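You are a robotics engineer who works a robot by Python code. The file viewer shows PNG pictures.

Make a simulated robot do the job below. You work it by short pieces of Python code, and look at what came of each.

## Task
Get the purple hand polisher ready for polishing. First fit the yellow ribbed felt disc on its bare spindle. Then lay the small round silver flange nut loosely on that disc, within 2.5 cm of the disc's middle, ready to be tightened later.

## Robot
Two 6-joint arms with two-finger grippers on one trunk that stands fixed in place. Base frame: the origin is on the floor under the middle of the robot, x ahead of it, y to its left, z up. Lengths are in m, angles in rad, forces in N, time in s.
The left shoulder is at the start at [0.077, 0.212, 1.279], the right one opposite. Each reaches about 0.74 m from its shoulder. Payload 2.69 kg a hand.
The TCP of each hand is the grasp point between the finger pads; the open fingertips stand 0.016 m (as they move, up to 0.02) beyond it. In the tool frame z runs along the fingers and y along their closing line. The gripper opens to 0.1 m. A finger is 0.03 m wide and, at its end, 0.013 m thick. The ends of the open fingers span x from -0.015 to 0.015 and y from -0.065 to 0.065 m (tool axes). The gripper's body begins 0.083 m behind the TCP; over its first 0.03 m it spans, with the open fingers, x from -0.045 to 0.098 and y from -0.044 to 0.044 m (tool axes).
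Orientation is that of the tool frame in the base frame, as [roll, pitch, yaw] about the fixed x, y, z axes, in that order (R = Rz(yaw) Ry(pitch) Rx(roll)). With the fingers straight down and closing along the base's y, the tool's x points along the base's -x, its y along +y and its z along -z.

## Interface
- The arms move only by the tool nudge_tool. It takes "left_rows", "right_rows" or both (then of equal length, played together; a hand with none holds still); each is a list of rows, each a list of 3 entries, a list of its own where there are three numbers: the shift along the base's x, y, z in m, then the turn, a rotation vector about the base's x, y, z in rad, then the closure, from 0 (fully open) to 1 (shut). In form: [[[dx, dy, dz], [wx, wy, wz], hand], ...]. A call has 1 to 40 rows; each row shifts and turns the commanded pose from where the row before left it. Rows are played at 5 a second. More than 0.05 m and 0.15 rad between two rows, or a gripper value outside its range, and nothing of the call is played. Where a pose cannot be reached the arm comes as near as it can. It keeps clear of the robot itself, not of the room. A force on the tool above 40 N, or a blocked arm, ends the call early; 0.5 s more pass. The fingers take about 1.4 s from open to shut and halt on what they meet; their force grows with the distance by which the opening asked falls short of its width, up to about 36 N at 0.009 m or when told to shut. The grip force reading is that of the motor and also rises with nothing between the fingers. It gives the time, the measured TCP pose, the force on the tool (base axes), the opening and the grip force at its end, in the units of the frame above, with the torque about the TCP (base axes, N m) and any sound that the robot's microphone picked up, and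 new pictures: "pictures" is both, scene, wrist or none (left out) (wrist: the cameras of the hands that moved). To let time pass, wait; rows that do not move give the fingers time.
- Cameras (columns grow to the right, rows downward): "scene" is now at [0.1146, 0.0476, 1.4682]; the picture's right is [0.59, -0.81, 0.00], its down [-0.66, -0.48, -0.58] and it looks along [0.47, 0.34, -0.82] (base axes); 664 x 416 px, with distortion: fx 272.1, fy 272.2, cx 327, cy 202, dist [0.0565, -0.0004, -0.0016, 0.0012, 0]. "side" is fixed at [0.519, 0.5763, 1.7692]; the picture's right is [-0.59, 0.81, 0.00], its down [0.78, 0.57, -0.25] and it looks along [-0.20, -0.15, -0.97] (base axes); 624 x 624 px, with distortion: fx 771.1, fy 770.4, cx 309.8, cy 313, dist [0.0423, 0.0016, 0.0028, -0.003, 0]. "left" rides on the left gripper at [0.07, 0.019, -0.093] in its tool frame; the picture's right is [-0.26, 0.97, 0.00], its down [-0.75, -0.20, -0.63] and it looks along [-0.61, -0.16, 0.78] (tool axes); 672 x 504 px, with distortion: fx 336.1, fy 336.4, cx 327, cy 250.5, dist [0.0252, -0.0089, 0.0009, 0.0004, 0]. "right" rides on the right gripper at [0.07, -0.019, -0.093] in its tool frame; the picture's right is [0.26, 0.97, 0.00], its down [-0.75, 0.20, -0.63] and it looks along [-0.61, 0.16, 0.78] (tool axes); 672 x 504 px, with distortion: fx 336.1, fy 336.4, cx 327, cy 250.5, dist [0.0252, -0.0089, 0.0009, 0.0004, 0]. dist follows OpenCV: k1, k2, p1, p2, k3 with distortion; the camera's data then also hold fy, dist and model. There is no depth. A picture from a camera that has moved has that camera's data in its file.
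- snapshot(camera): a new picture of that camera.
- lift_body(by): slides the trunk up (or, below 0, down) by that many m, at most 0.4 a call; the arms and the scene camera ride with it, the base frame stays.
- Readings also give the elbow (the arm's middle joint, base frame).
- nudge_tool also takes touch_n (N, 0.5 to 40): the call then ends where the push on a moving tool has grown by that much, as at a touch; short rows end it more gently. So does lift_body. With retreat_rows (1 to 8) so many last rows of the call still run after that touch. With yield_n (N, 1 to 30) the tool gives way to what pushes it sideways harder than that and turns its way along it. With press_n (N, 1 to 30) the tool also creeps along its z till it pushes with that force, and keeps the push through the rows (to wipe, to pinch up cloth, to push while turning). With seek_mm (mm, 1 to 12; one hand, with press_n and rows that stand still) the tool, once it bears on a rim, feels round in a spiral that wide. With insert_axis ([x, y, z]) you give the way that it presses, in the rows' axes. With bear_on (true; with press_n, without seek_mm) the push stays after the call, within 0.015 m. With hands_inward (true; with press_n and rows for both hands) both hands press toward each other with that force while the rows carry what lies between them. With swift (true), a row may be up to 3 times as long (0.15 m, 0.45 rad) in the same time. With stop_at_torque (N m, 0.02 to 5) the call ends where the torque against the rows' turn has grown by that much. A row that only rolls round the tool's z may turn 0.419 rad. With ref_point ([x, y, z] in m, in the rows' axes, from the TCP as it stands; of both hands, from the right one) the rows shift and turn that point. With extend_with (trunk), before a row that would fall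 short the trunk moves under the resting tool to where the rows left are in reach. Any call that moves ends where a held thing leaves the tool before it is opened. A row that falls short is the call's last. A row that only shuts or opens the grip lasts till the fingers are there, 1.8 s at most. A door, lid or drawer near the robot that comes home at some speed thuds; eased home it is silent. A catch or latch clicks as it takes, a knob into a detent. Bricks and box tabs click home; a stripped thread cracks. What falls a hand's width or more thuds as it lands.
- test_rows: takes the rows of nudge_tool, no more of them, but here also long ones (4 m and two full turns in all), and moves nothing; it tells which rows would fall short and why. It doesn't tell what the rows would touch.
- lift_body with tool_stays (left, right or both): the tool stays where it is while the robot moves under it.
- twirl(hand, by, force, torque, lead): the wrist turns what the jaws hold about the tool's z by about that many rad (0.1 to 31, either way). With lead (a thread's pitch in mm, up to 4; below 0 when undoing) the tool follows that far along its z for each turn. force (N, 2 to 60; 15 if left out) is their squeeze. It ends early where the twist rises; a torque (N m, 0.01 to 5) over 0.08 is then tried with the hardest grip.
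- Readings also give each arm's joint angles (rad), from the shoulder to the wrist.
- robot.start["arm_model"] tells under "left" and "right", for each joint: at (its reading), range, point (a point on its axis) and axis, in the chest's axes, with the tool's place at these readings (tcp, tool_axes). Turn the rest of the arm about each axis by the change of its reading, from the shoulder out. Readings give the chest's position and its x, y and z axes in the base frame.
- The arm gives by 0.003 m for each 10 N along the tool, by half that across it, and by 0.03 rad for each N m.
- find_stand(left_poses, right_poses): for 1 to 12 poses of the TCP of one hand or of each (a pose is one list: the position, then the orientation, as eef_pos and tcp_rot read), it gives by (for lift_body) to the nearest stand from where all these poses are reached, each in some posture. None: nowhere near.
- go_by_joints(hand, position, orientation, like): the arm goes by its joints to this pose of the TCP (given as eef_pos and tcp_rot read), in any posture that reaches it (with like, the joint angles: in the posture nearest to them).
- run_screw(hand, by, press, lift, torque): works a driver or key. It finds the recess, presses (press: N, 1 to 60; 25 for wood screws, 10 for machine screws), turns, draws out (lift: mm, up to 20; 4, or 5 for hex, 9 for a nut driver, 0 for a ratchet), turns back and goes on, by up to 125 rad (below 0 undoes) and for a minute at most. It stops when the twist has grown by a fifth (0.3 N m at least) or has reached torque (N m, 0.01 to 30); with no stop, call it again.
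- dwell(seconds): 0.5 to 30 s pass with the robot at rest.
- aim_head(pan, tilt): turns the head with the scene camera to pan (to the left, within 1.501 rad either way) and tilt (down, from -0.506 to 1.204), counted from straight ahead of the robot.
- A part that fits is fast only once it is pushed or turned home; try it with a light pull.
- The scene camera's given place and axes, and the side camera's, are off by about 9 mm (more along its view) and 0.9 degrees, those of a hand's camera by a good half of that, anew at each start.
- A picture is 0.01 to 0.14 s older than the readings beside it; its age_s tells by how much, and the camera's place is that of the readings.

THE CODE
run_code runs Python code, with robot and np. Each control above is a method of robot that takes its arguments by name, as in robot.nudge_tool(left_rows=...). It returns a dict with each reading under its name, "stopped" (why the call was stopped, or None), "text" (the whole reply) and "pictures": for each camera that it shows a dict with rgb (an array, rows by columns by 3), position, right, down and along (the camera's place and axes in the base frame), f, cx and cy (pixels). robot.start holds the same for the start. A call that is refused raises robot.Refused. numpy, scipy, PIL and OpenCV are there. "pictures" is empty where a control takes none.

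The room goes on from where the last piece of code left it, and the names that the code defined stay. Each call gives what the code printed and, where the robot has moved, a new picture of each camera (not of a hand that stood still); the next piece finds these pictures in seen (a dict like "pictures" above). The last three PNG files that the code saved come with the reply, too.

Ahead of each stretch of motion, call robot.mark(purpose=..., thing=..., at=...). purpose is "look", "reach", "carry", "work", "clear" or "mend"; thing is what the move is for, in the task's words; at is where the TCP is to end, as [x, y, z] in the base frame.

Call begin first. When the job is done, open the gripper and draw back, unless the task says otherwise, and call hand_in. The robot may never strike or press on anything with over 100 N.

Request:
begin()

```text
The code runs in /workdir/runs/start0.
t: 0.0
left_eef_pos: [0.2428, 0.2947, 1.1563]
left_tcp_rot: [3.142, 0.001, 3.142]
left_wrist_force: [-0.2, 0.7, -0.1]
left_torque: [-0.02, 0.0, -0.02]
left_width: 0.0997
left_finger_force: 0.1
left_joint angles: [0.384, 1.599, 0.0, 2.361, -1.272, 1.791, -2.208]
left_elbow: [0.1305, 0.4947, 1.3067]
right_eef_pos: [0.5215, 0.0795, 1.1309]
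right_tcp_rot: [3.141, -0.001, -3.141]
right_wrist_force: [0.7, -0.3, 0.0]
right_torque: [0.04, -0.02, 0.04]
right_width: 0.1001
right_finger_force: 0.1
right_joint angles: [1.557, -0.136, 0.0, 0.497, -2.861, 1.913, -2.592]
right_elbow: [0.35, -0.0816, 1.2836]
trunk travel left (down, up): [-0.835, 0.105]
chest position: [0.0007, -0.0003, 1.2777]
chest axes: [[1.0, 0.0004, -0.0001], [-0.0004, 1.0, -0.0002], [0.0001, 0.0002, 1.0]]
head pan, tilt: [0.634, 0.953]
at 0 s; pictures: scene, right, left, side
```

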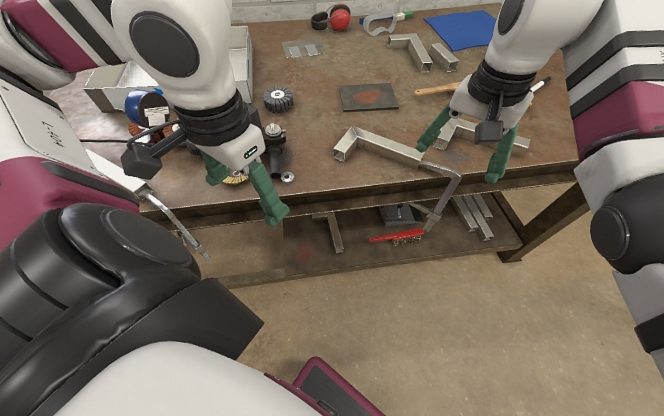

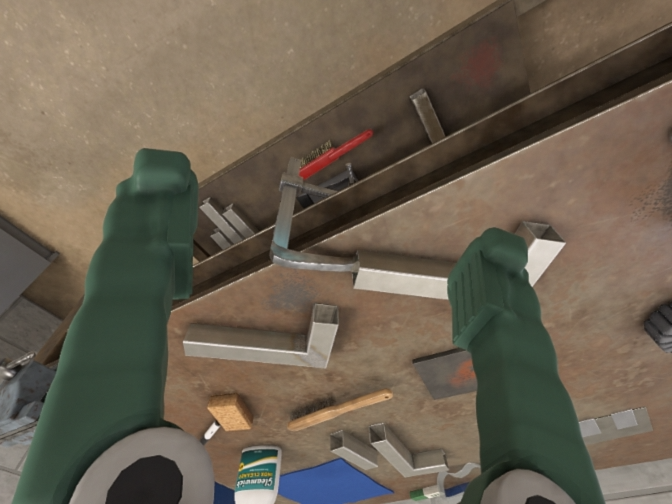

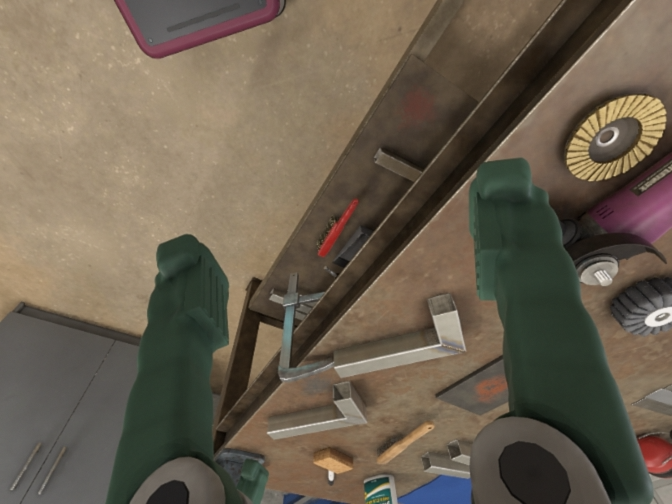

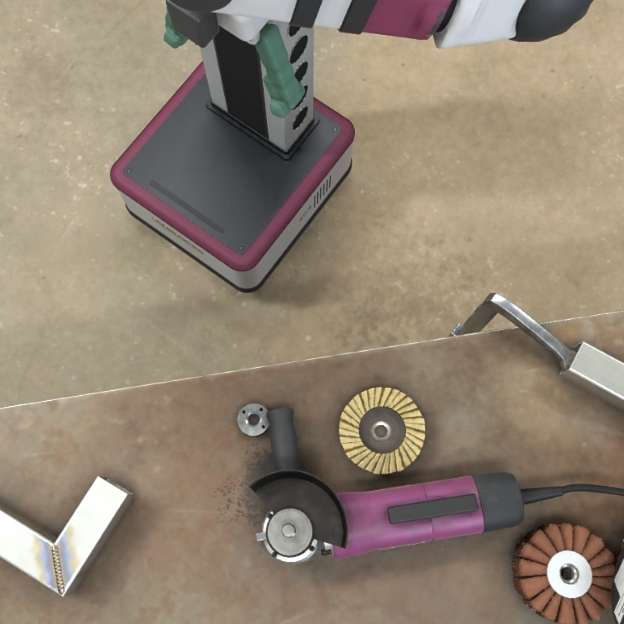

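```python
import numpy as np, cv2, os, json
from PIL import Image
S=robot.start
print(S.keys())
for k,v in S['pictures'].items():
    print(k,{a:b for a,b in v.items() if a!='rgb'})
def crop(p,box,sc,name):
    im=Image.fromarray(p['rgb']).crop(box); im=im.resize((im.width*sc,im.height*sc),Image.BICUBIC); im.save(name)
crop(S['pictures']['side'],(210,370,450,590),5,'a.png')
crop(S['pictures']['left'],(520,70,672,350),4,'b.png')
crop(S['pictures']['scene'],(180,70,340,230),6,'c.png')
print(S['arm_model'])
```

```text
dict_keys(['stopped', 'text', 't', 'left_eef_pos', 'left_tcp_rot', 'left_wrist_force', 'left_torque', 'left_width', 'left_finger_force', 'left_joint angles', 'left_elbow', 'right_eef_pos', 'right_tcp_rot', 'right_wrist_force', 'right_torque', 'right_width', 'right_finger_force', 'right_joint angles', 'right_elbow', 'trunk travel left (down, up)', 'chest position', 'chest axes', 'head pan, tilt', 'pictures', 'arm_model'])
scene {'position': array([0.1146, 0.0476, 1.4682]), 'right': array([ 5.922e-01, -8.058e-01,  1.000e-04]), 'down': array([-0.6571, -0.483 , -0.5787]), 'along': array([ 0.4664,  0.3426, -0.8155]), 'f': 272.1, 'cx': 327.0, 'cy': 202.0, 'fy': 272.2, 'dist': array([ 0.0565, -0.0004, -0.0016,  0.0012,  0.    ]), 'model': 'radial', 'age_s': 0.049}
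right {'position': array([0.4507, 0.06  , 1.2247]), 'right': array([-2.584e-01,  9.660e-01, -9.000e-04]), 'down': array([0.7504, 0.2013, 0.6295]), 'along': array([ 0.6083,  0.162 , -0.777 ]), 'f': 336.1, 'cx': 327.0, 'cy': 250.5, 'fy': 336.4, 'dist': array([ 0.0252, -0.0089,  0.0009,  0.0004,  0.    ]), 'model': 'radial', 'age_s': 0.05}
left {'position': array([0.1728, 0.3117, 1.2487]), 'right': array([2.576e-01, 9.662e-01, 3.000e-04]), 'down': array([ 0.7504, -0.2003,  0.6299]), 'along': array([ 0.6087, -0.1621, -0.7767]), 'f': 336.1, 'cx': 327.0, 'cy': 250.5, 'fy': 336.4, 'dist': array([ 0.0252, -0.0089,  0.0009,  0.0004,  0.    ]), 'model': 'radial', 'age_s': 0.034}
side {'position': array([0.519 , 0.5763, 1.7692]), 'right': array([-0.5909,  0.8067,  0.    ]), 'down': array([ 0.7803,  0.5716, -0.2536]), 'along': array([-0.2046, -0.1499, -0.9673]), 'f': 771.1, 'cx': 309.8, 'cy': 313.0, 'fy': 770.4, 'dist': array([ 0.0423,  0.0016,  0.0028, -0.003 ,  0.    ]), 'model': 'radial', 'age_s': 0.048}
{'left': {'at': [0.38467, 1.59925, 0.0, 2.36161, -1.27182, 1.79141, -2.20732], 'range': [[-1.15192, 2.96706], [-0.40143, 2.56563], [0.0, 0.0], [0.03491, 2.51327], [-2.86234, 2.86234], [-2.00713, 2.00713], [-3.00197, 3.00197]], 'point': [[0.0698, 0.1478, 0.0001], [0.0769, 0.2116, 0.0014], [0.0856, 0.2973, 0.0055], [0.1314, 0.4944, 0.0249], [0.1952, 0.4524, 0.0493], [0.2423, 0.293, 0.0843], [0.2424, 0.293, 0.0293]], 'axis': [[0.0, -0.9553, -0.2957], [0.9268, -0.111, 0.3587], [0.0, 0.0, 0.0], [0.3617, 0.0078, -0.9323], [-0.5803, 0.7845, -0.2186], [0.8039, 0.5948, 0.0009], [-0.0005, -0.0007, 1.0]], 'slides': [False, False, False, False, False, False, False], 'tcp': [0.2424, 0.2931, -0.1207], 'tool_axes': [[-1.0, -0.0005, -0.0005], [-0.0005, 1.0, 0.0007], [0.0005, 0.0007, -1.0]]}, 'right':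 {'at': [1.55648, -0.13666, 0.0, 0.49724, -2.86007, 1.91236, -2.59164], 'range': [[-1.15192, 2.96706], [-0.40143, 2.56563], [0.0, 0.0], [0.03491, 2.51327], [-2.86234, 2.86234], [-2.00713, 2.00713], [-3.00197, 3.00197]], 'point': [[0.0698, -0.1483, 0.0], [0.0888, -0.207, 0.0179], [0.167, -0.1724, 0.0061], [0.3498, -0.0837, 0.0048], [0.4219, -0.0485, 0.0051], [0.5206, 0.0788, 0.0587], [0.5206, 0.0788, 0.0037]], 'axis': [[0.0, -0.9554, 0.2953], [-0.0142, -0.2953, -0.9553], [0.0, 0.0, 0.0], [0.4229, -0.8675, 0.2619], [0.8031, 0.4926, 0.3352], [-0.5228, 0.8524, -0.0002], [0.0003, 0.0, -1.0]], 'slides': [False, False, False, False, False, False, False], 'tcp': [0.5207, 0.0788, -0.1463], 'tool_axes': [[-1.0, -0.0003, -0.0003], [-0.0003, 1.0, 0.0], [0.0003, 0.0, -1.0]]}}
at 0 s; pictures: a.png, b.png, c.png
```

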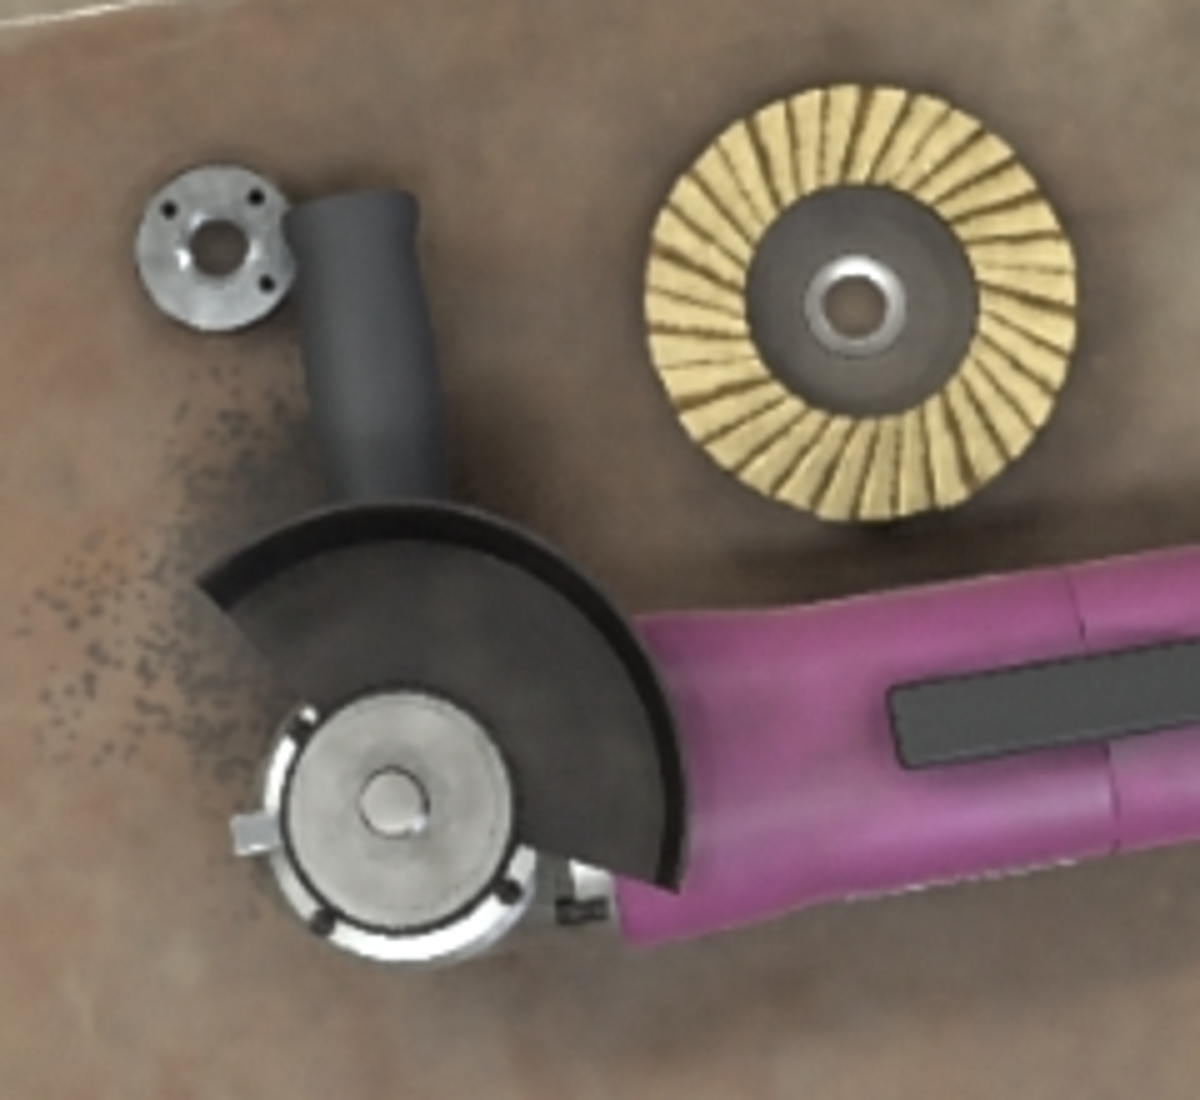

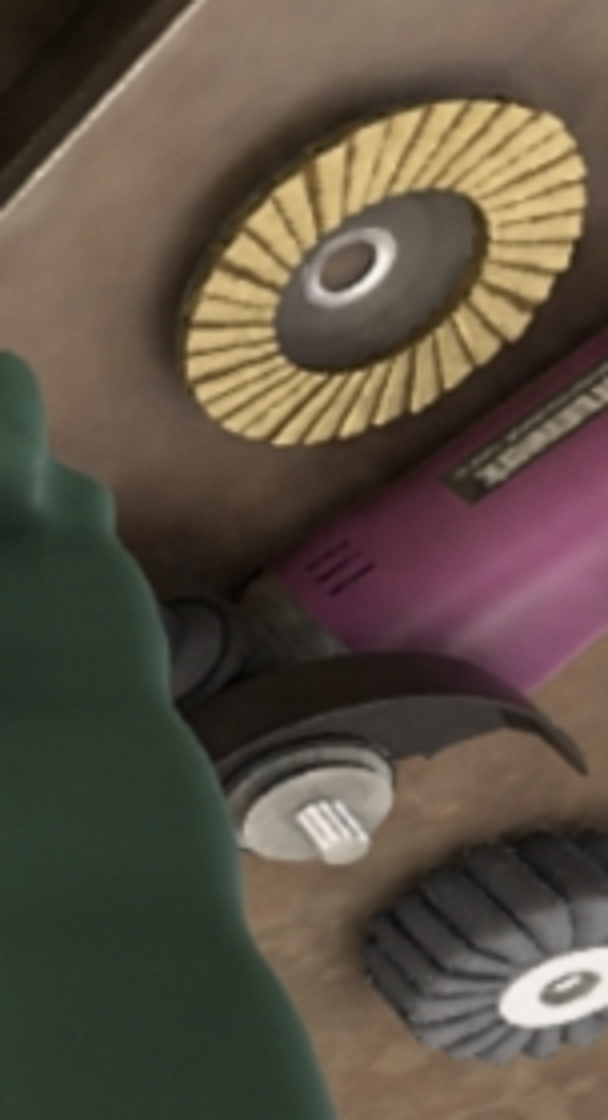

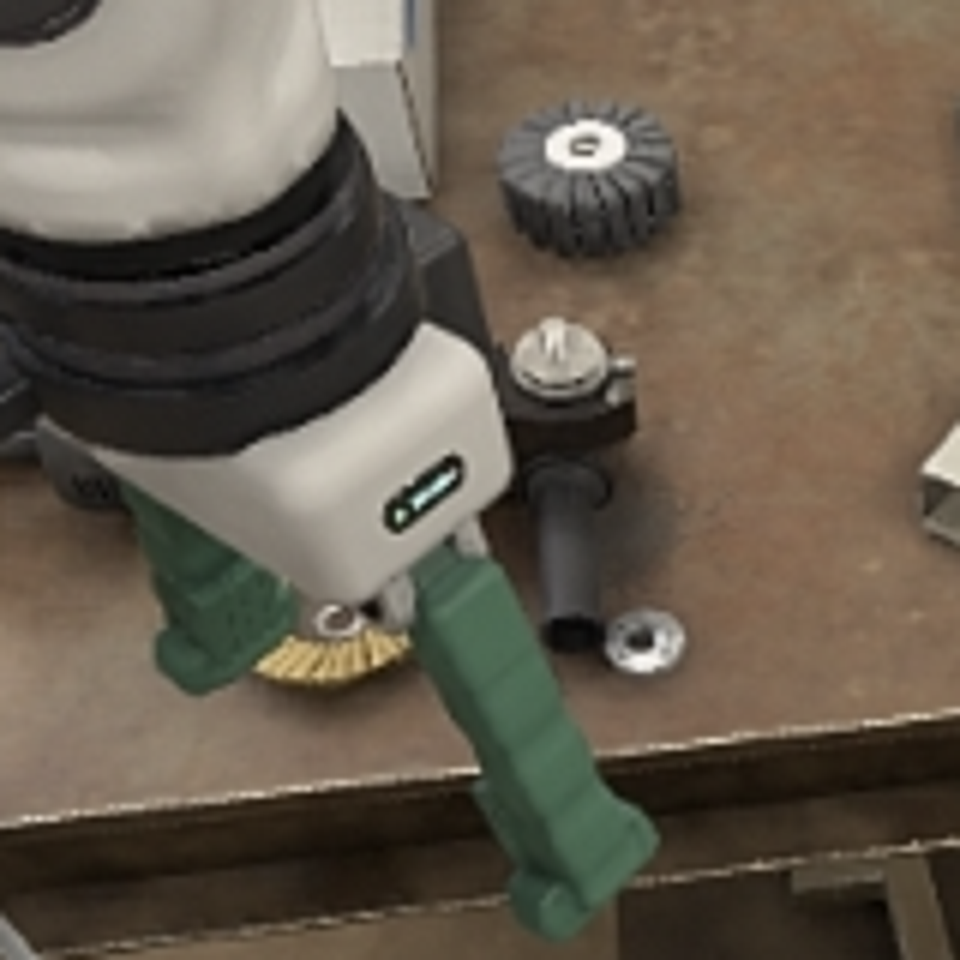

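```python
from scipy.spatial.transform import Rotation as Rot
from scipy.optimize import least_squares
def Kd(p): return np.array([[p['f'],0,p['cx']],[0,p['fy'],p['cy']],[0,0,1.]]), np.array(p['dist'],float)
def Rc(p): return np.array([p['right'],p['down'],p['along']],float).T
def ray(p,uv):
    K,d=Kd(p); n=cv2.undistortPoints(np.array([[uv]],float),K,d)[0,0]
    v=Rc(p)@np.array([n[0],n[1],1]); return np.array(p['position'],float), v/np.linalg.norm(v)
def proj(p,X):
    K,d=Kd(p); X=np.atleast_2d(np.array(X,float)); Xc=(X-p['position'])@Rc(p)
    return cv2.projectPoints(Xc,np.zeros(3),np.zeros(3),K,d)[0][:,0]
def tri(obs):
    A=np.zeros((3,3));b=np.zeros(3)
    for p,uv in obs:
        o,v=ray(p,uv); M=np.eye(3)-np.outer(v,v); A+=M;b+=M@o
    X=np.linalg.solve(A,b)
    return X,[np.round(proj(p,X)[0]-uv,1) for p,uv in obs]
def onz(p,uv,z):
    o,v=ray(p,uv); return o+v*(z-o[2])/v[2]
def cp(x,y,box,sc): return (box[0]+(x+.5)/sc-.5, box[1]+(y+.5)/sc-.5)
P=S['pictures']
sd=lambda x,y:(P['side'],cp(x,y,(210,370),5)); lf=lambda x,y:(P['left'],cp(x,y,(520,70),4)); sc=lambda x,y:(P['scene'],cp(x,y,(180,70),6))
print('disc hole',tri([sd(856,305),lf(348,266),sc(338,620)]))
print('spindle top',tri([sd(393,803),lf(346,848),sc(552,325)]))
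print('flange',tri([sd(398,808),lf(318,812),sc(558,358)]))
print('nut',tri([sd(218,248),sc(642,638)]))
print('disc hole sl',tri([sd(856,305),lf(348,266)]))
print('spindle sl',tri([sd(393,803),lf(346,848)]))
print('grey wheel',tri([lf(570,988),sc(585,146)]))
for z in (0.8,0.83,0.86,0.9):
    print(z,[np.round(onz(*sd(*q),z),4) for q in [(645,305),(1077,300),(862,85),(860,522),(137,248),(218,165),(218,332)]])
```

```text
disc hole (array([0.39263449, 0.58578066, 0.85818073]), [array([-0.9, -0.1]), array([-0.5, -3.5]), array([ 0.3, -1.2])])
spindle top (array([0.54370377, 0.56630387, 0.94651014]), [array([-0.8,  0.2]), array([-1.5, -0.8]), array([-0.5, -0.5])])
flange (array([0.54426836, 0.56753253, 0.92805627]), [array([-0.6,  0. ]), array([-2.9, -1.9]), array([-0.6, -1.2])])
nut (array([0.46994512, 0.45729684, 0.85576223]), [array([-0.3,  0. ]), array([-0.1,  0. ])])
disc hole sl (array([0.39378216, 0.58547433, 0.86251951]), [array([-1.3,  0.2]), array([ 1.3, -1.1])])
spindle sl (array([0.54312221, 0.56672829, 0.9485401 ]), [array([-0.1, -0. ]), array([ 0.1, -0.1])])
grey wheel (array([0.72451826, 0.71982716, 0.88762739]), [array([-1.6, -0.6]), array([-0.3, -0.5])])
0.8 [array([0.4151, 0.5448, 0.8   ]), array([0.3503, 0.631 , 0.8   ]), array([0.3377, 0.5569, 0.8   ]), array([0.4268, 0.6183, 0.8   ]), array([0.4786, 0.4339, 0.8   ]), array([0.4502, 0.4376, 0.8   ]), array([0.4832, 0.4629, 0.8   ])]
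0.83 [array([0.4183, 0.5458, 0.83  ]), array([0.3555, 0.6293, 0.83  ]), array([0.3433, 0.5575, 0.83  ]), array([0.4296, 0.617 , 0.83  ]), array([0.4799, 0.4383, 0.83  ]), array([0.4523, 0.4419, 0.83  ]), array([0.4843, 0.4664, 0.83  ])]
0.86 [array([0.4216, 0.5468, 0.86  ]), array([0.3608, 0.6276, 0.86  ]), array([0.3489, 0.5581, 0.86  ]), array([0.4325, 0.6157, 0.86  ]), array([0.4811, 0.4427, 0.86  ]), array([0.4544, 0.4462, 0.86  ]), array([0.4854, 0.4699, 0.86  ])]
0.9 [array([0.4258, 0.5481, 0.9   ]), array([0.3677, 0.6254, 0.9   ]), array([0.3564, 0.5589, 0.9   ]), array([0.4363, 0.6139, 0.9   ]), array([0.4828, 0.4486, 0.9   ]), array([0.4573, 0.4519, 0.9   ]), array([0.4869, 0.4746, 0.9   ])]
at 0 s; pictures: none, as the robot has not moved
```

```python
def avg(cam,n=6):
    ps=[robot.snapshot(camera=cam)['pictures'][cam] for _ in range(n)]
    p=dict(ps[-1]); p['rgb']=np.clip(np.mean([q['rgb'].astype(float) for q in ps],0)+.5,0,255).astype(np.uint8); return p
A0={c:avg(c) for c in ('side','left','scene','right')}
def crop(p,box,sc,name,gam=1.0):
    a=(255*(p['rgb']/255.)**gam).astype(np.uint8)
    im=Image.fromarray(a).crop(box); im=im.resize((im.width*sc,im.height*sc),Image.LANCZOS); im.save(name)
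crop(A0['left'],(555,85,672,195),10,'a.png',0.7)
crop(A0['side'],(331,381,431,481),11,'b.png',0.8)
crop(A0['left'],(555,205,672,305),10,'c.png',0.7)
```

```text
at 0 s; pictures: a.png, b.png, c.png
```

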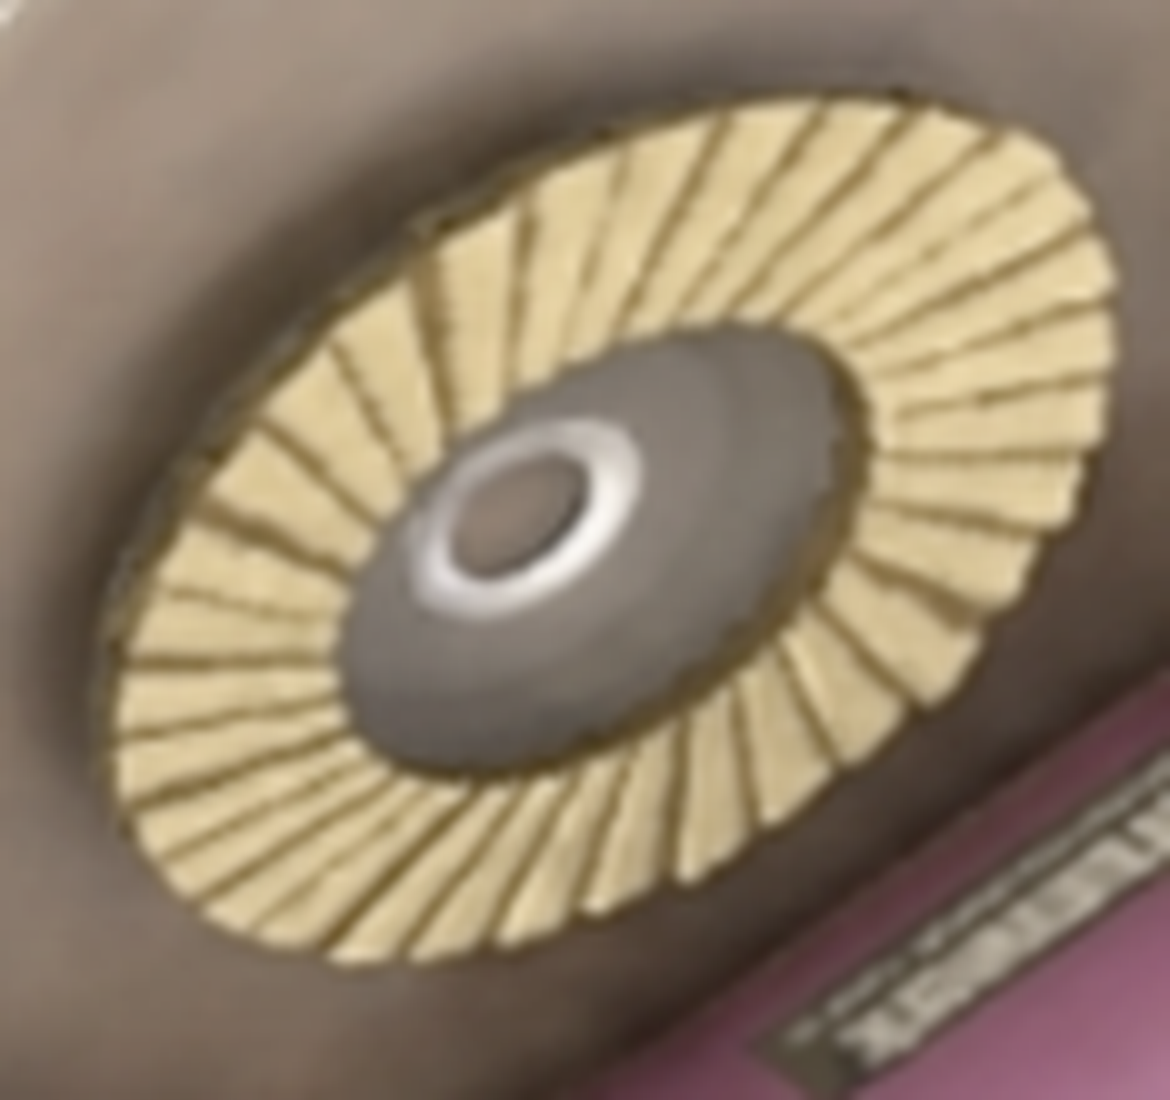

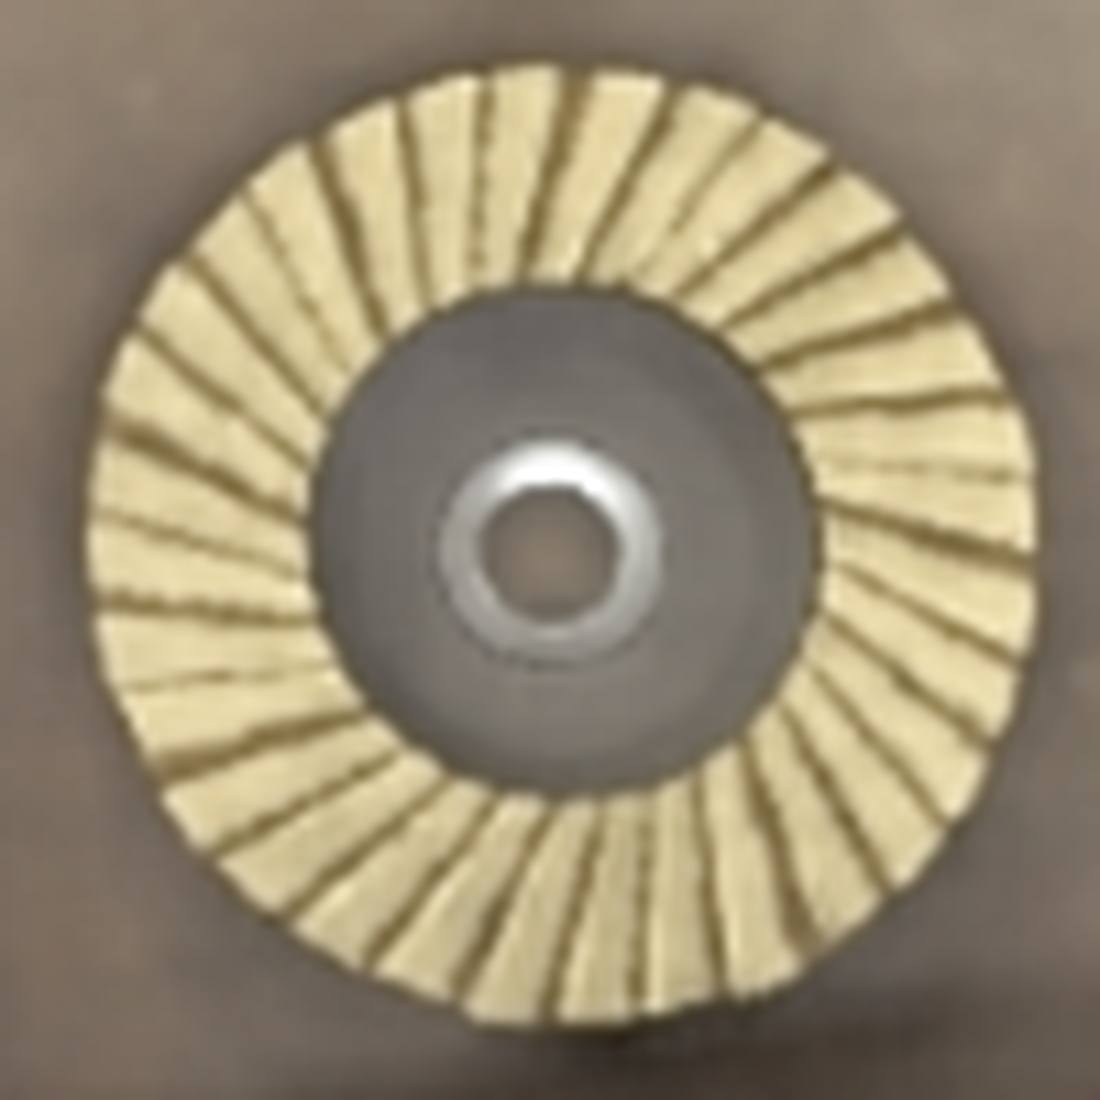

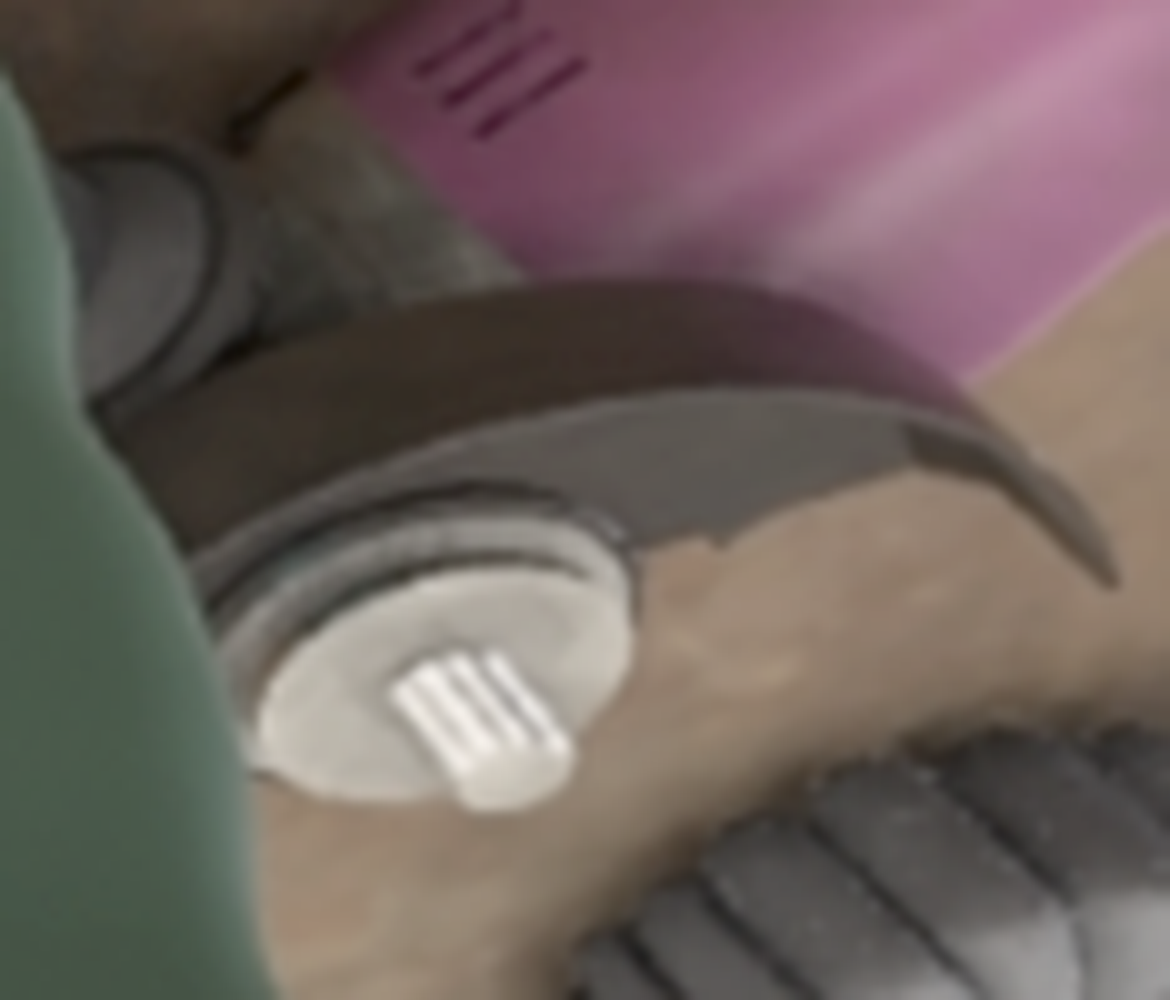

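```python
crop(A0['side'],(0,465,150,615),7,'a.png')
crop(A0['left'],(400,280,520,410),8,'b.png',0.8)
crop(A0['scene'],(270,70,420,190),7,'c.png')
```

```text
at 0 s; pictures: a.png, b.png, c.png
```

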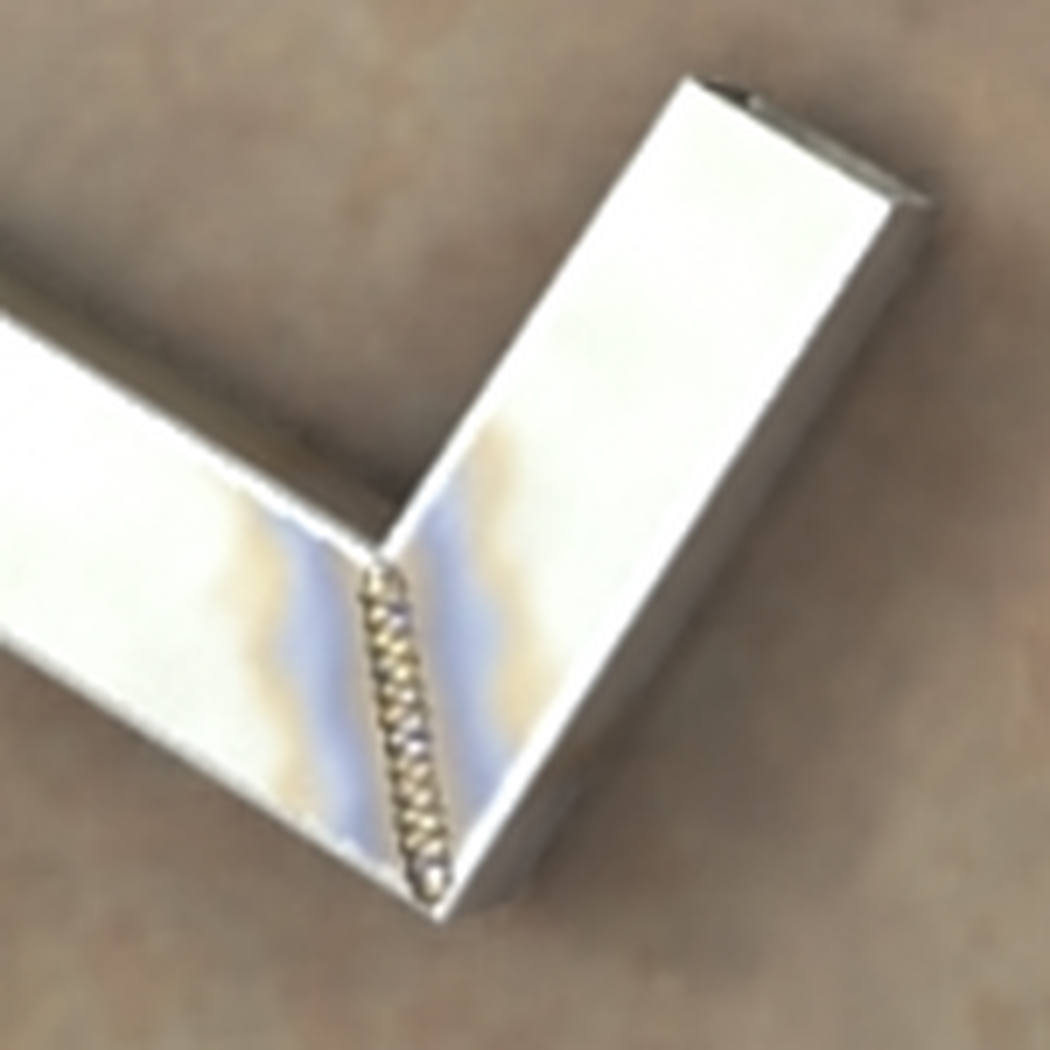

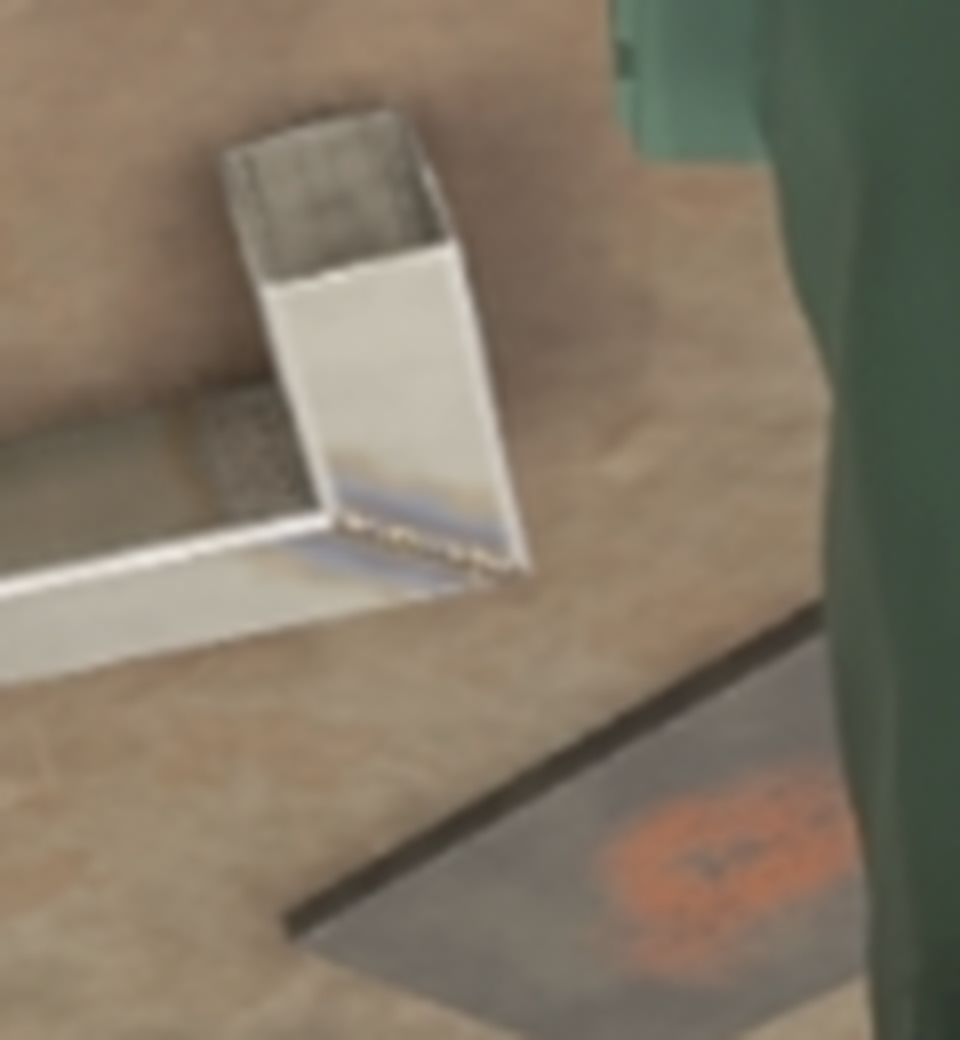

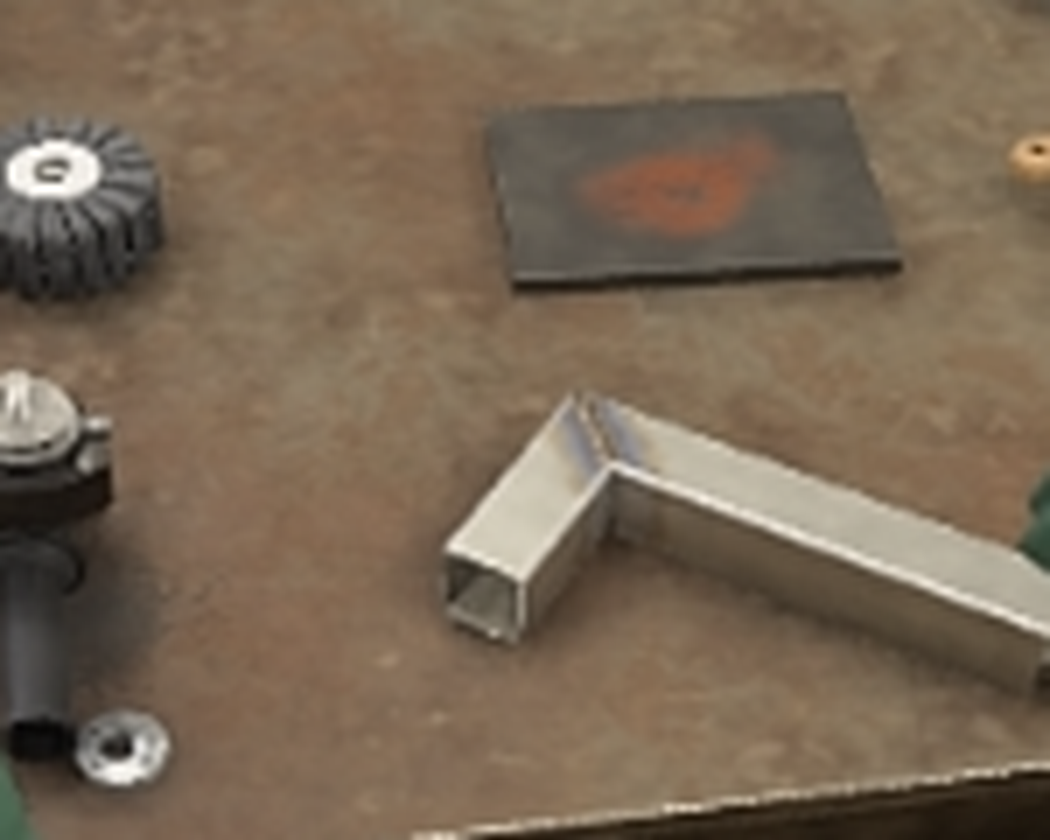

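```python
crop(A0['right'],(400,200,672,450),4,'a.png')
crop(A0['side'],(150,0,330,130),6,'b.png',0.8)
crop(A0['scene'],(60,20,300,270),4,'c.png')
```

```text
at 0 s; pictures: a.png, b.png, c.png
```

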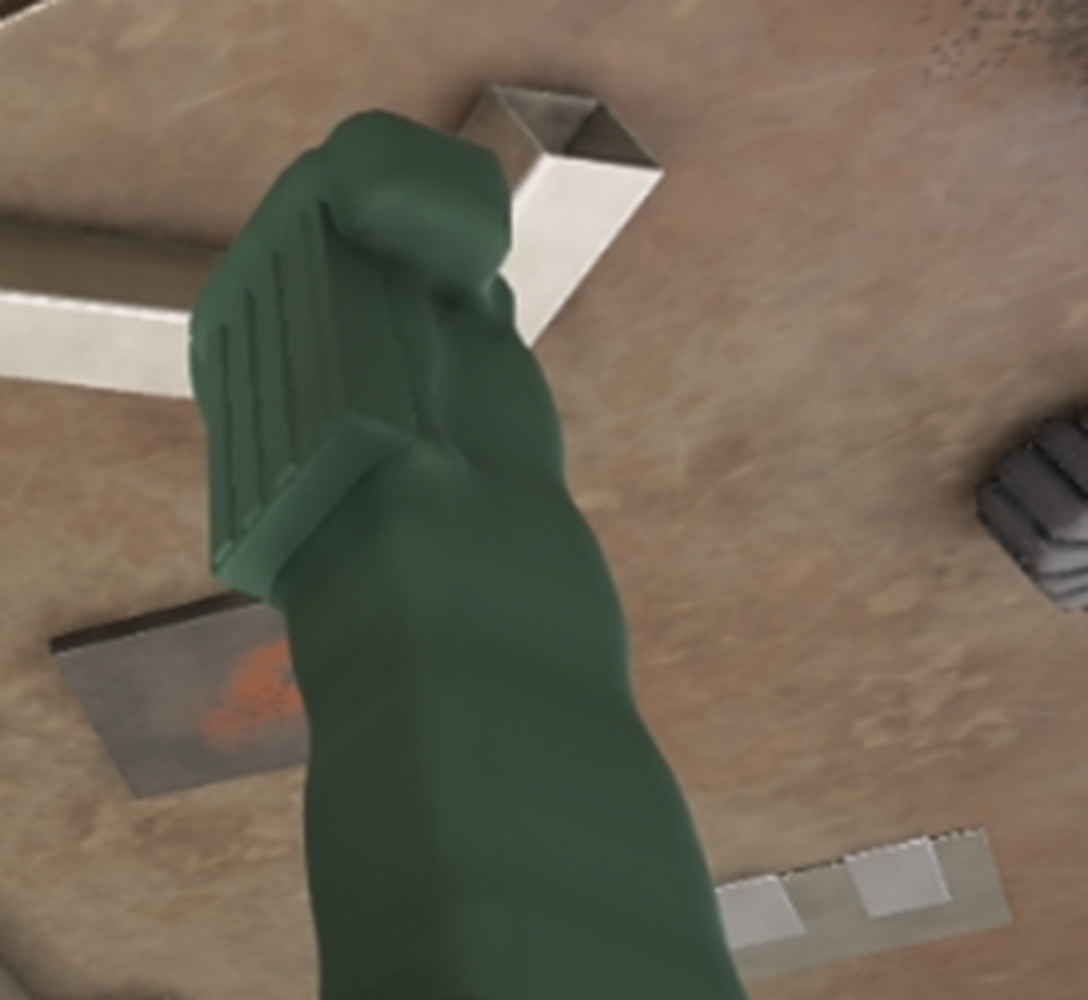

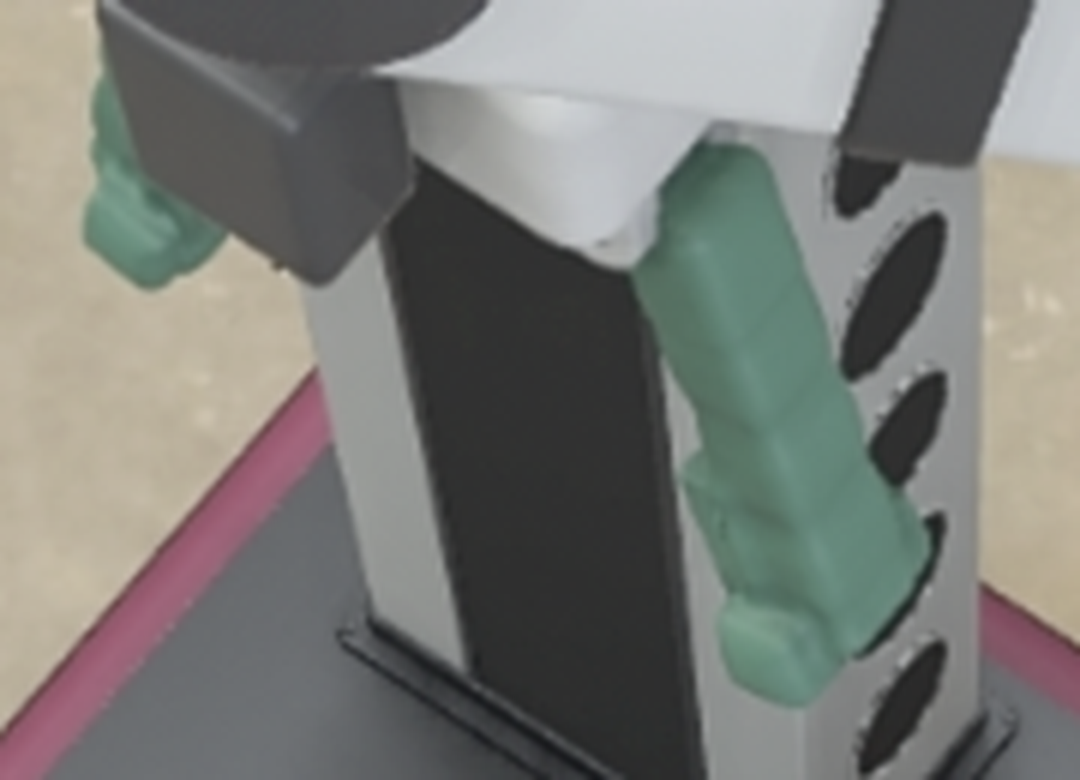

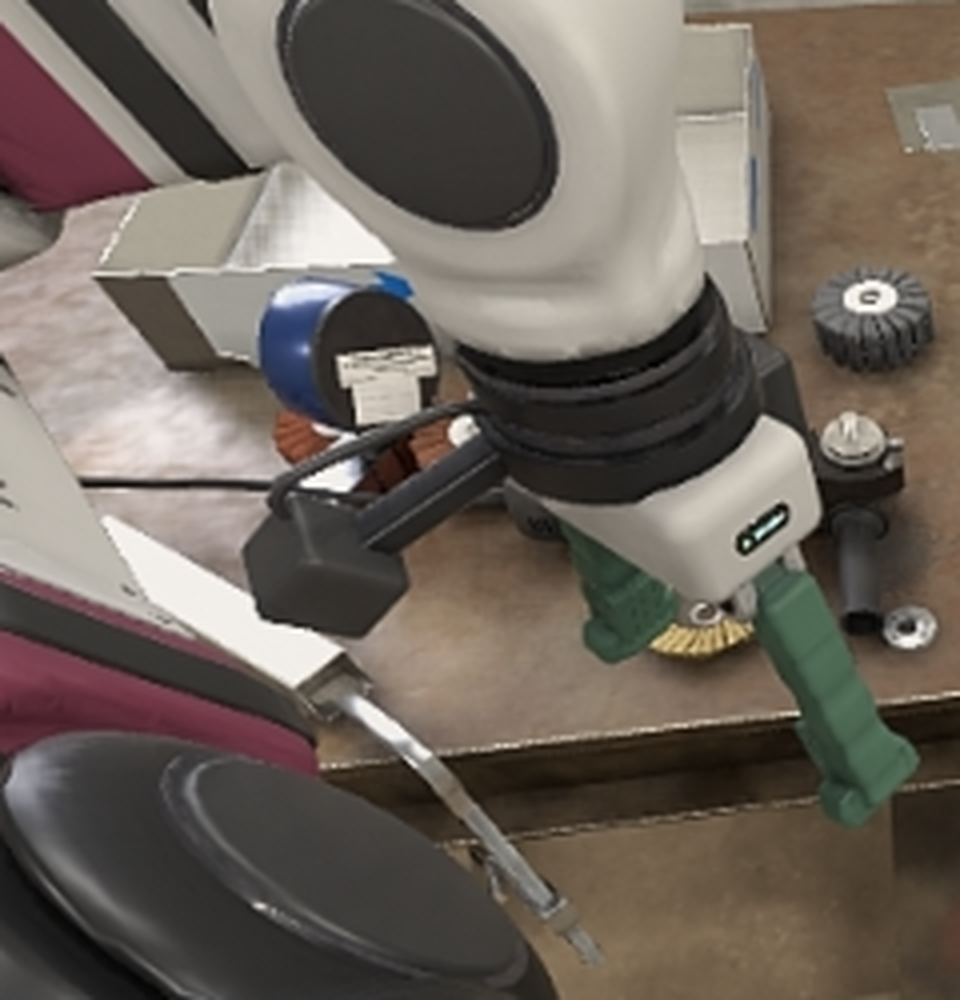

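```python
def fix(p,e):
    # e: shift (camera axes), rotvec (camera axes)
    q=dict(p); R=Rc(p); U,_,Vt=np.linalg.svd(R); R=U@Vt
    q['position']=np.array(p['position'])+R@e[:3]; R2=R@Rot.from_rotvec(e[3:]).as_matrix()
    q['right'],q['down'],q['along']=R2.T; return q
O=lambda cam,box,s:(lambda x,y:(cam,A0[cam],cp(x,y,box,s)))
s1=O('side',(0,465),7); l1=O('left',(400,280),8); c1=O('scene',(270,70),7); r1=O('right',(400,200),4)
s2=O('side',(210,370),5); l2=O('left',(555,205),10); c2=O('scene',(180,70),6); l3=O('left',(555,85),10); s3=O('side',(331,381),11); l4=O('left',(520,70),4)
PTS={'T1':[s1(688,76),l1(270,290),c1(525,582),r1(545,153)],
'T2':[s1(893,205),l1(456,240),c1(444,548),r1(663,172)],
'T3':[s1(378,552),l1(330,512),c1(612,468)],
'T4':[s1(441,922),l1(531,575),c1(583,388)],
'B1':[l1(222,158),c1(517,643),r1(495,85)],
'B2':[s1(932,203),l1(398,108),c1(446,617),r1(597,97)],
'P1':[c1(902,262),l1(292,940),r1(53,652)],
'P2':[c1(843,92),r1(138,798)],
'spin':[l2(513,775),s2(393,803),c2(552,325)],
'flange':[l2(445,683),s2(398,808),c2(558,358)],
'hole':[l3(524,518),s3(551,552),c2(338,620)],
'nut':[s2(218,248),c1(120,746)],
'wheel':[l4(570,988),c1(53,170)],
'guard':[l2(1118,585),s2(680,890)]}
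SIG={'side':([.004,.004,.008],.009),'scene':([.004,.004,.008],.009),'left':([.0025,.0025,.004],.005),'right':([.0025,.0025,.004],.005)}
CAMS=list(SIG)
def BA(PTS,extra=None,sig=0.5):
    names=list(PTS)
    X0=np.array([tri([(p,uv) for c,p,uv in PTS[n]])[0] for n in names])
    def res(x):
        E={c:x[6*i:6*i+6] for i,c in enumerate(CAMS)}; X=dict(zip(names,x[24:].reshape(-1,3)))
        r=[]
        for c in CAMS: r+=list(E[c][:3]/SIG[c][0])+list(E[c][3:]/SIG[c][1])
        for n in names:
            for c,p,uv in PTS[n]: r+=list((proj(fix(p,E[c]),X[n])[0]-uv)/sig)
        if extra: r+=extra(X,E)
        return np.array(r)
    s=least_squares(res,np.r_[np.zeros(24),X0.ravel()],loss='soft_l1',f_scale=2,x_scale=0.001)
    x=s.x; C=np.linalg.inv(s.jac.T@s.jac); sd=np.sqrt(np.diag(C))
    E={c:x[6*i:6*i+6] for i,c in enumerate(CAMS)}; X=dict(zip(names,x[24:].reshape(-1,3)))
    for c in CAMS: print(c,np.round(E[c],4))
    for i,n in enumerate(names): print(n,np.round(X[n],4),np.round(sd[24+3*i:27+3*i],4),[tuple(np.round(proj(fix(p,E[c]),X[n])[0]-uv,1).tolist()) for c,p,uv in PTS[n]])
    return E,X
ex=lambda X,E:[(X[a][2]-X[b][2])/0.0004 for a,b in [('T1','T2'),('T1','T3'),('T1','T4'),('B1','B2'),('P1','P2')]]+[(X[a][i]-X[b][i])/0.0004 for a,b in [('T1','B1'),('T2','B2'),('spin','flange')] for i in (0,1)]
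E,X=BA(PTS,ex)
def circ(obs,c0,r0,fixz=None):
    def res(x):
        z=x[2] if fixz is None else fixz
        return [np.linalg.norm(onz(fix(p,E[c]),uv,z)[:2]-x[:2])-x[3] for c,p,uv in obs]
    s=least_squares(res,np.r_[c0,r0],x_scale=.001); return np.round(s.x,4),np.round(np.std(s.fun),5)
outer=[l3(*q) for q in [(830,100),(1000,135),(1115,280),(1100,440),(1005,600),(845,765),(690,880),(500,945),(340,962),(205,912),(125,810),(120,665),(195,510),(330,340),(520,195),(720,110)]]+[s3(*q) for q in [(560,63),(765,115),(900,212),(1003,370),(1036,550),(990,745),(895,890),(730,1000),(555,1025),(370,975),(210,858),(122,690),(87,520),(135,332),(245,190),(400,97)]]
inner=[l3(*q) for q in [(740,320),(835,340),(880,440),(855,550),(780,645),(680,720),(570,775),(465,785),(365,750),(335,660),(350,575),(450,440),(580,360)]]+[s3(*q) for q in [(560,285),(720,330),(820,490),(815,630),(740,740),(560,800),(400,748),(315,620),(325,420),(400,330)]]
hub=[l3(*q) for q in [(570,418),(642,465),(600,550),(480,617),(412,560),(470,460)]]+[s3(*q) for q in [(551,440),(662,550),(551,662),(440,550)]]
hole=[l3(*q) for q in [(550,452),(590,485),(560,545),(490,580),(452,540),(490,475)]]+[s3(*q) for q in [(551,484),(620,552),(551,622),(482,552)]]
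for n,o,r in [('outer',outer,.05),('inner',inner,.027),('hub',hub,.011),('hole',hole,.007)]: print(n,circ(o,X['hole'],r))
wall=[l3(*q) for q in [(830,385),(838,450),(810,550),(750,635),(660,705),(560,755)]]
print('wall bottom',circ(wall+inner[13:],X['hole'],.027))
edge=[l3(*q) for q in [(100,700),(110,610),(180,465),(300,320),(420,210),(600,130)]]
print('rim bottom',circ(edge+outer[16:],X['hole'],.05))
```

```text
side [-0.001   0.0015  0.0006 -0.0062  0.0032 -0.0005]
scene [-0.0019 -0.0056  0.0164  0.0082 -0.0039 -0.0064]
left [-0.0017 -0.001  -0.0061  0.0004  0.0011  0.0031]
right [-0.0009 -0.0003  0.0018 -0.0015 -0.0021 -0.0012]
T1 [0.6258 0.3676 0.8931] [0.004  0.003  0.0048] [(0.0, 0.3), (-0.6, -0.4), (-0.3, -0.2), (0.3, 0.1)]
T2 [0.622  0.4052 0.8931] [0.004  0.0032 0.0048] [(-0.6, -0.4), (-0.0, 0.4), (0.2, 0.1), (-0.1, -0.7)]
T3 [0.7073 0.3757 0.893 ] [0.0046 0.0032 0.0048] [(0.2, -0.0), (-0.1, 0.3), (0.2, -0.0)]
T4 [0.7419 0.4183 0.8931] [0.0049 0.0035 0.0048] [(-0.2, -0.0), (0.1, 0.0), (-0.9, 0.1)]
B1 [0.6258 0.3678 0.8563] [0.004  0.003  0.0051] [(0.2, -0.7), (0.2, -0.0), (-0.7, 0.0)]
B2 [0.622  0.4044 0.8561] [0.004  0.0033 0.0051] [(0.7, 0.1), (0.0, 0.1), (-0.1, -0.7), (0.3, 0.6)]
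P1 [0.9547 0.3595 0.8627] [0.0096 0.0042 0.0069] [(0.2, -0.0), (0.1, 0.0), (0.0, -0.1)]
P2 [1.0688 0.4586 0.8627] [0.0116 0.0057 0.007 ] [(-0.0, 0.1), (0.0, 0.1)]
spin [0.5476 0.5724 0.9467] [0.0034 0.0041 0.0043] [(0.4, -0.2), (0.2, 0.5), (0.1, 0.4)]
flange [0.5476 0.5729 0.9306] [0.0035 0.0041 0.0044] [(-0.5, 0.2), (-0.1, -0.5), (-0.1, -0.7)]
hole [0.3968 0.5923 0.8572] [0.003  0.0045 0.0053] [(0.1, 0.1), (0.0, -0.0), (0.2, 0.2)]
nut [0.4746 0.4641 0.8609] [0.0032 0.0036 0.0055] [(-0.0, 0.0), (-0.1, 0.0)]
wheel [0.7227 0.7224 0.8931] [0.0102 0.0094 0.0083] [(0.1, 0.1), (0.2, 0.3)]
guard [0.5265 0.6288 0.9509] [0.0034 0.0045 0.0043] [(0.1, -0.1), (-0.1, 0.0)]
outer (array([0.3968, 0.592 , 0.8707, 0.0498]), np.float64(0.00052))
inner (array([0.3969, 0.5923, 0.8707, 0.0275]), np.float64(0.00037))
hub (array([0.3967, 0.5922, 0.8572, 0.0118]), np.float64(0.00016))
hole (array([0.3968, 0.5923, 0.8563, 0.0074]), np.float64(0.0002))
wall bottom (array([0.3967, 0.592 , 0.8664, 0.0275]), np.float64(0.0007))
rim bottom (array([0.3959, 0.5924, 0.8657, 0.05  ]), np.float64(0.00047))
at 0 s; pictures: none, as the robot has not moved
```

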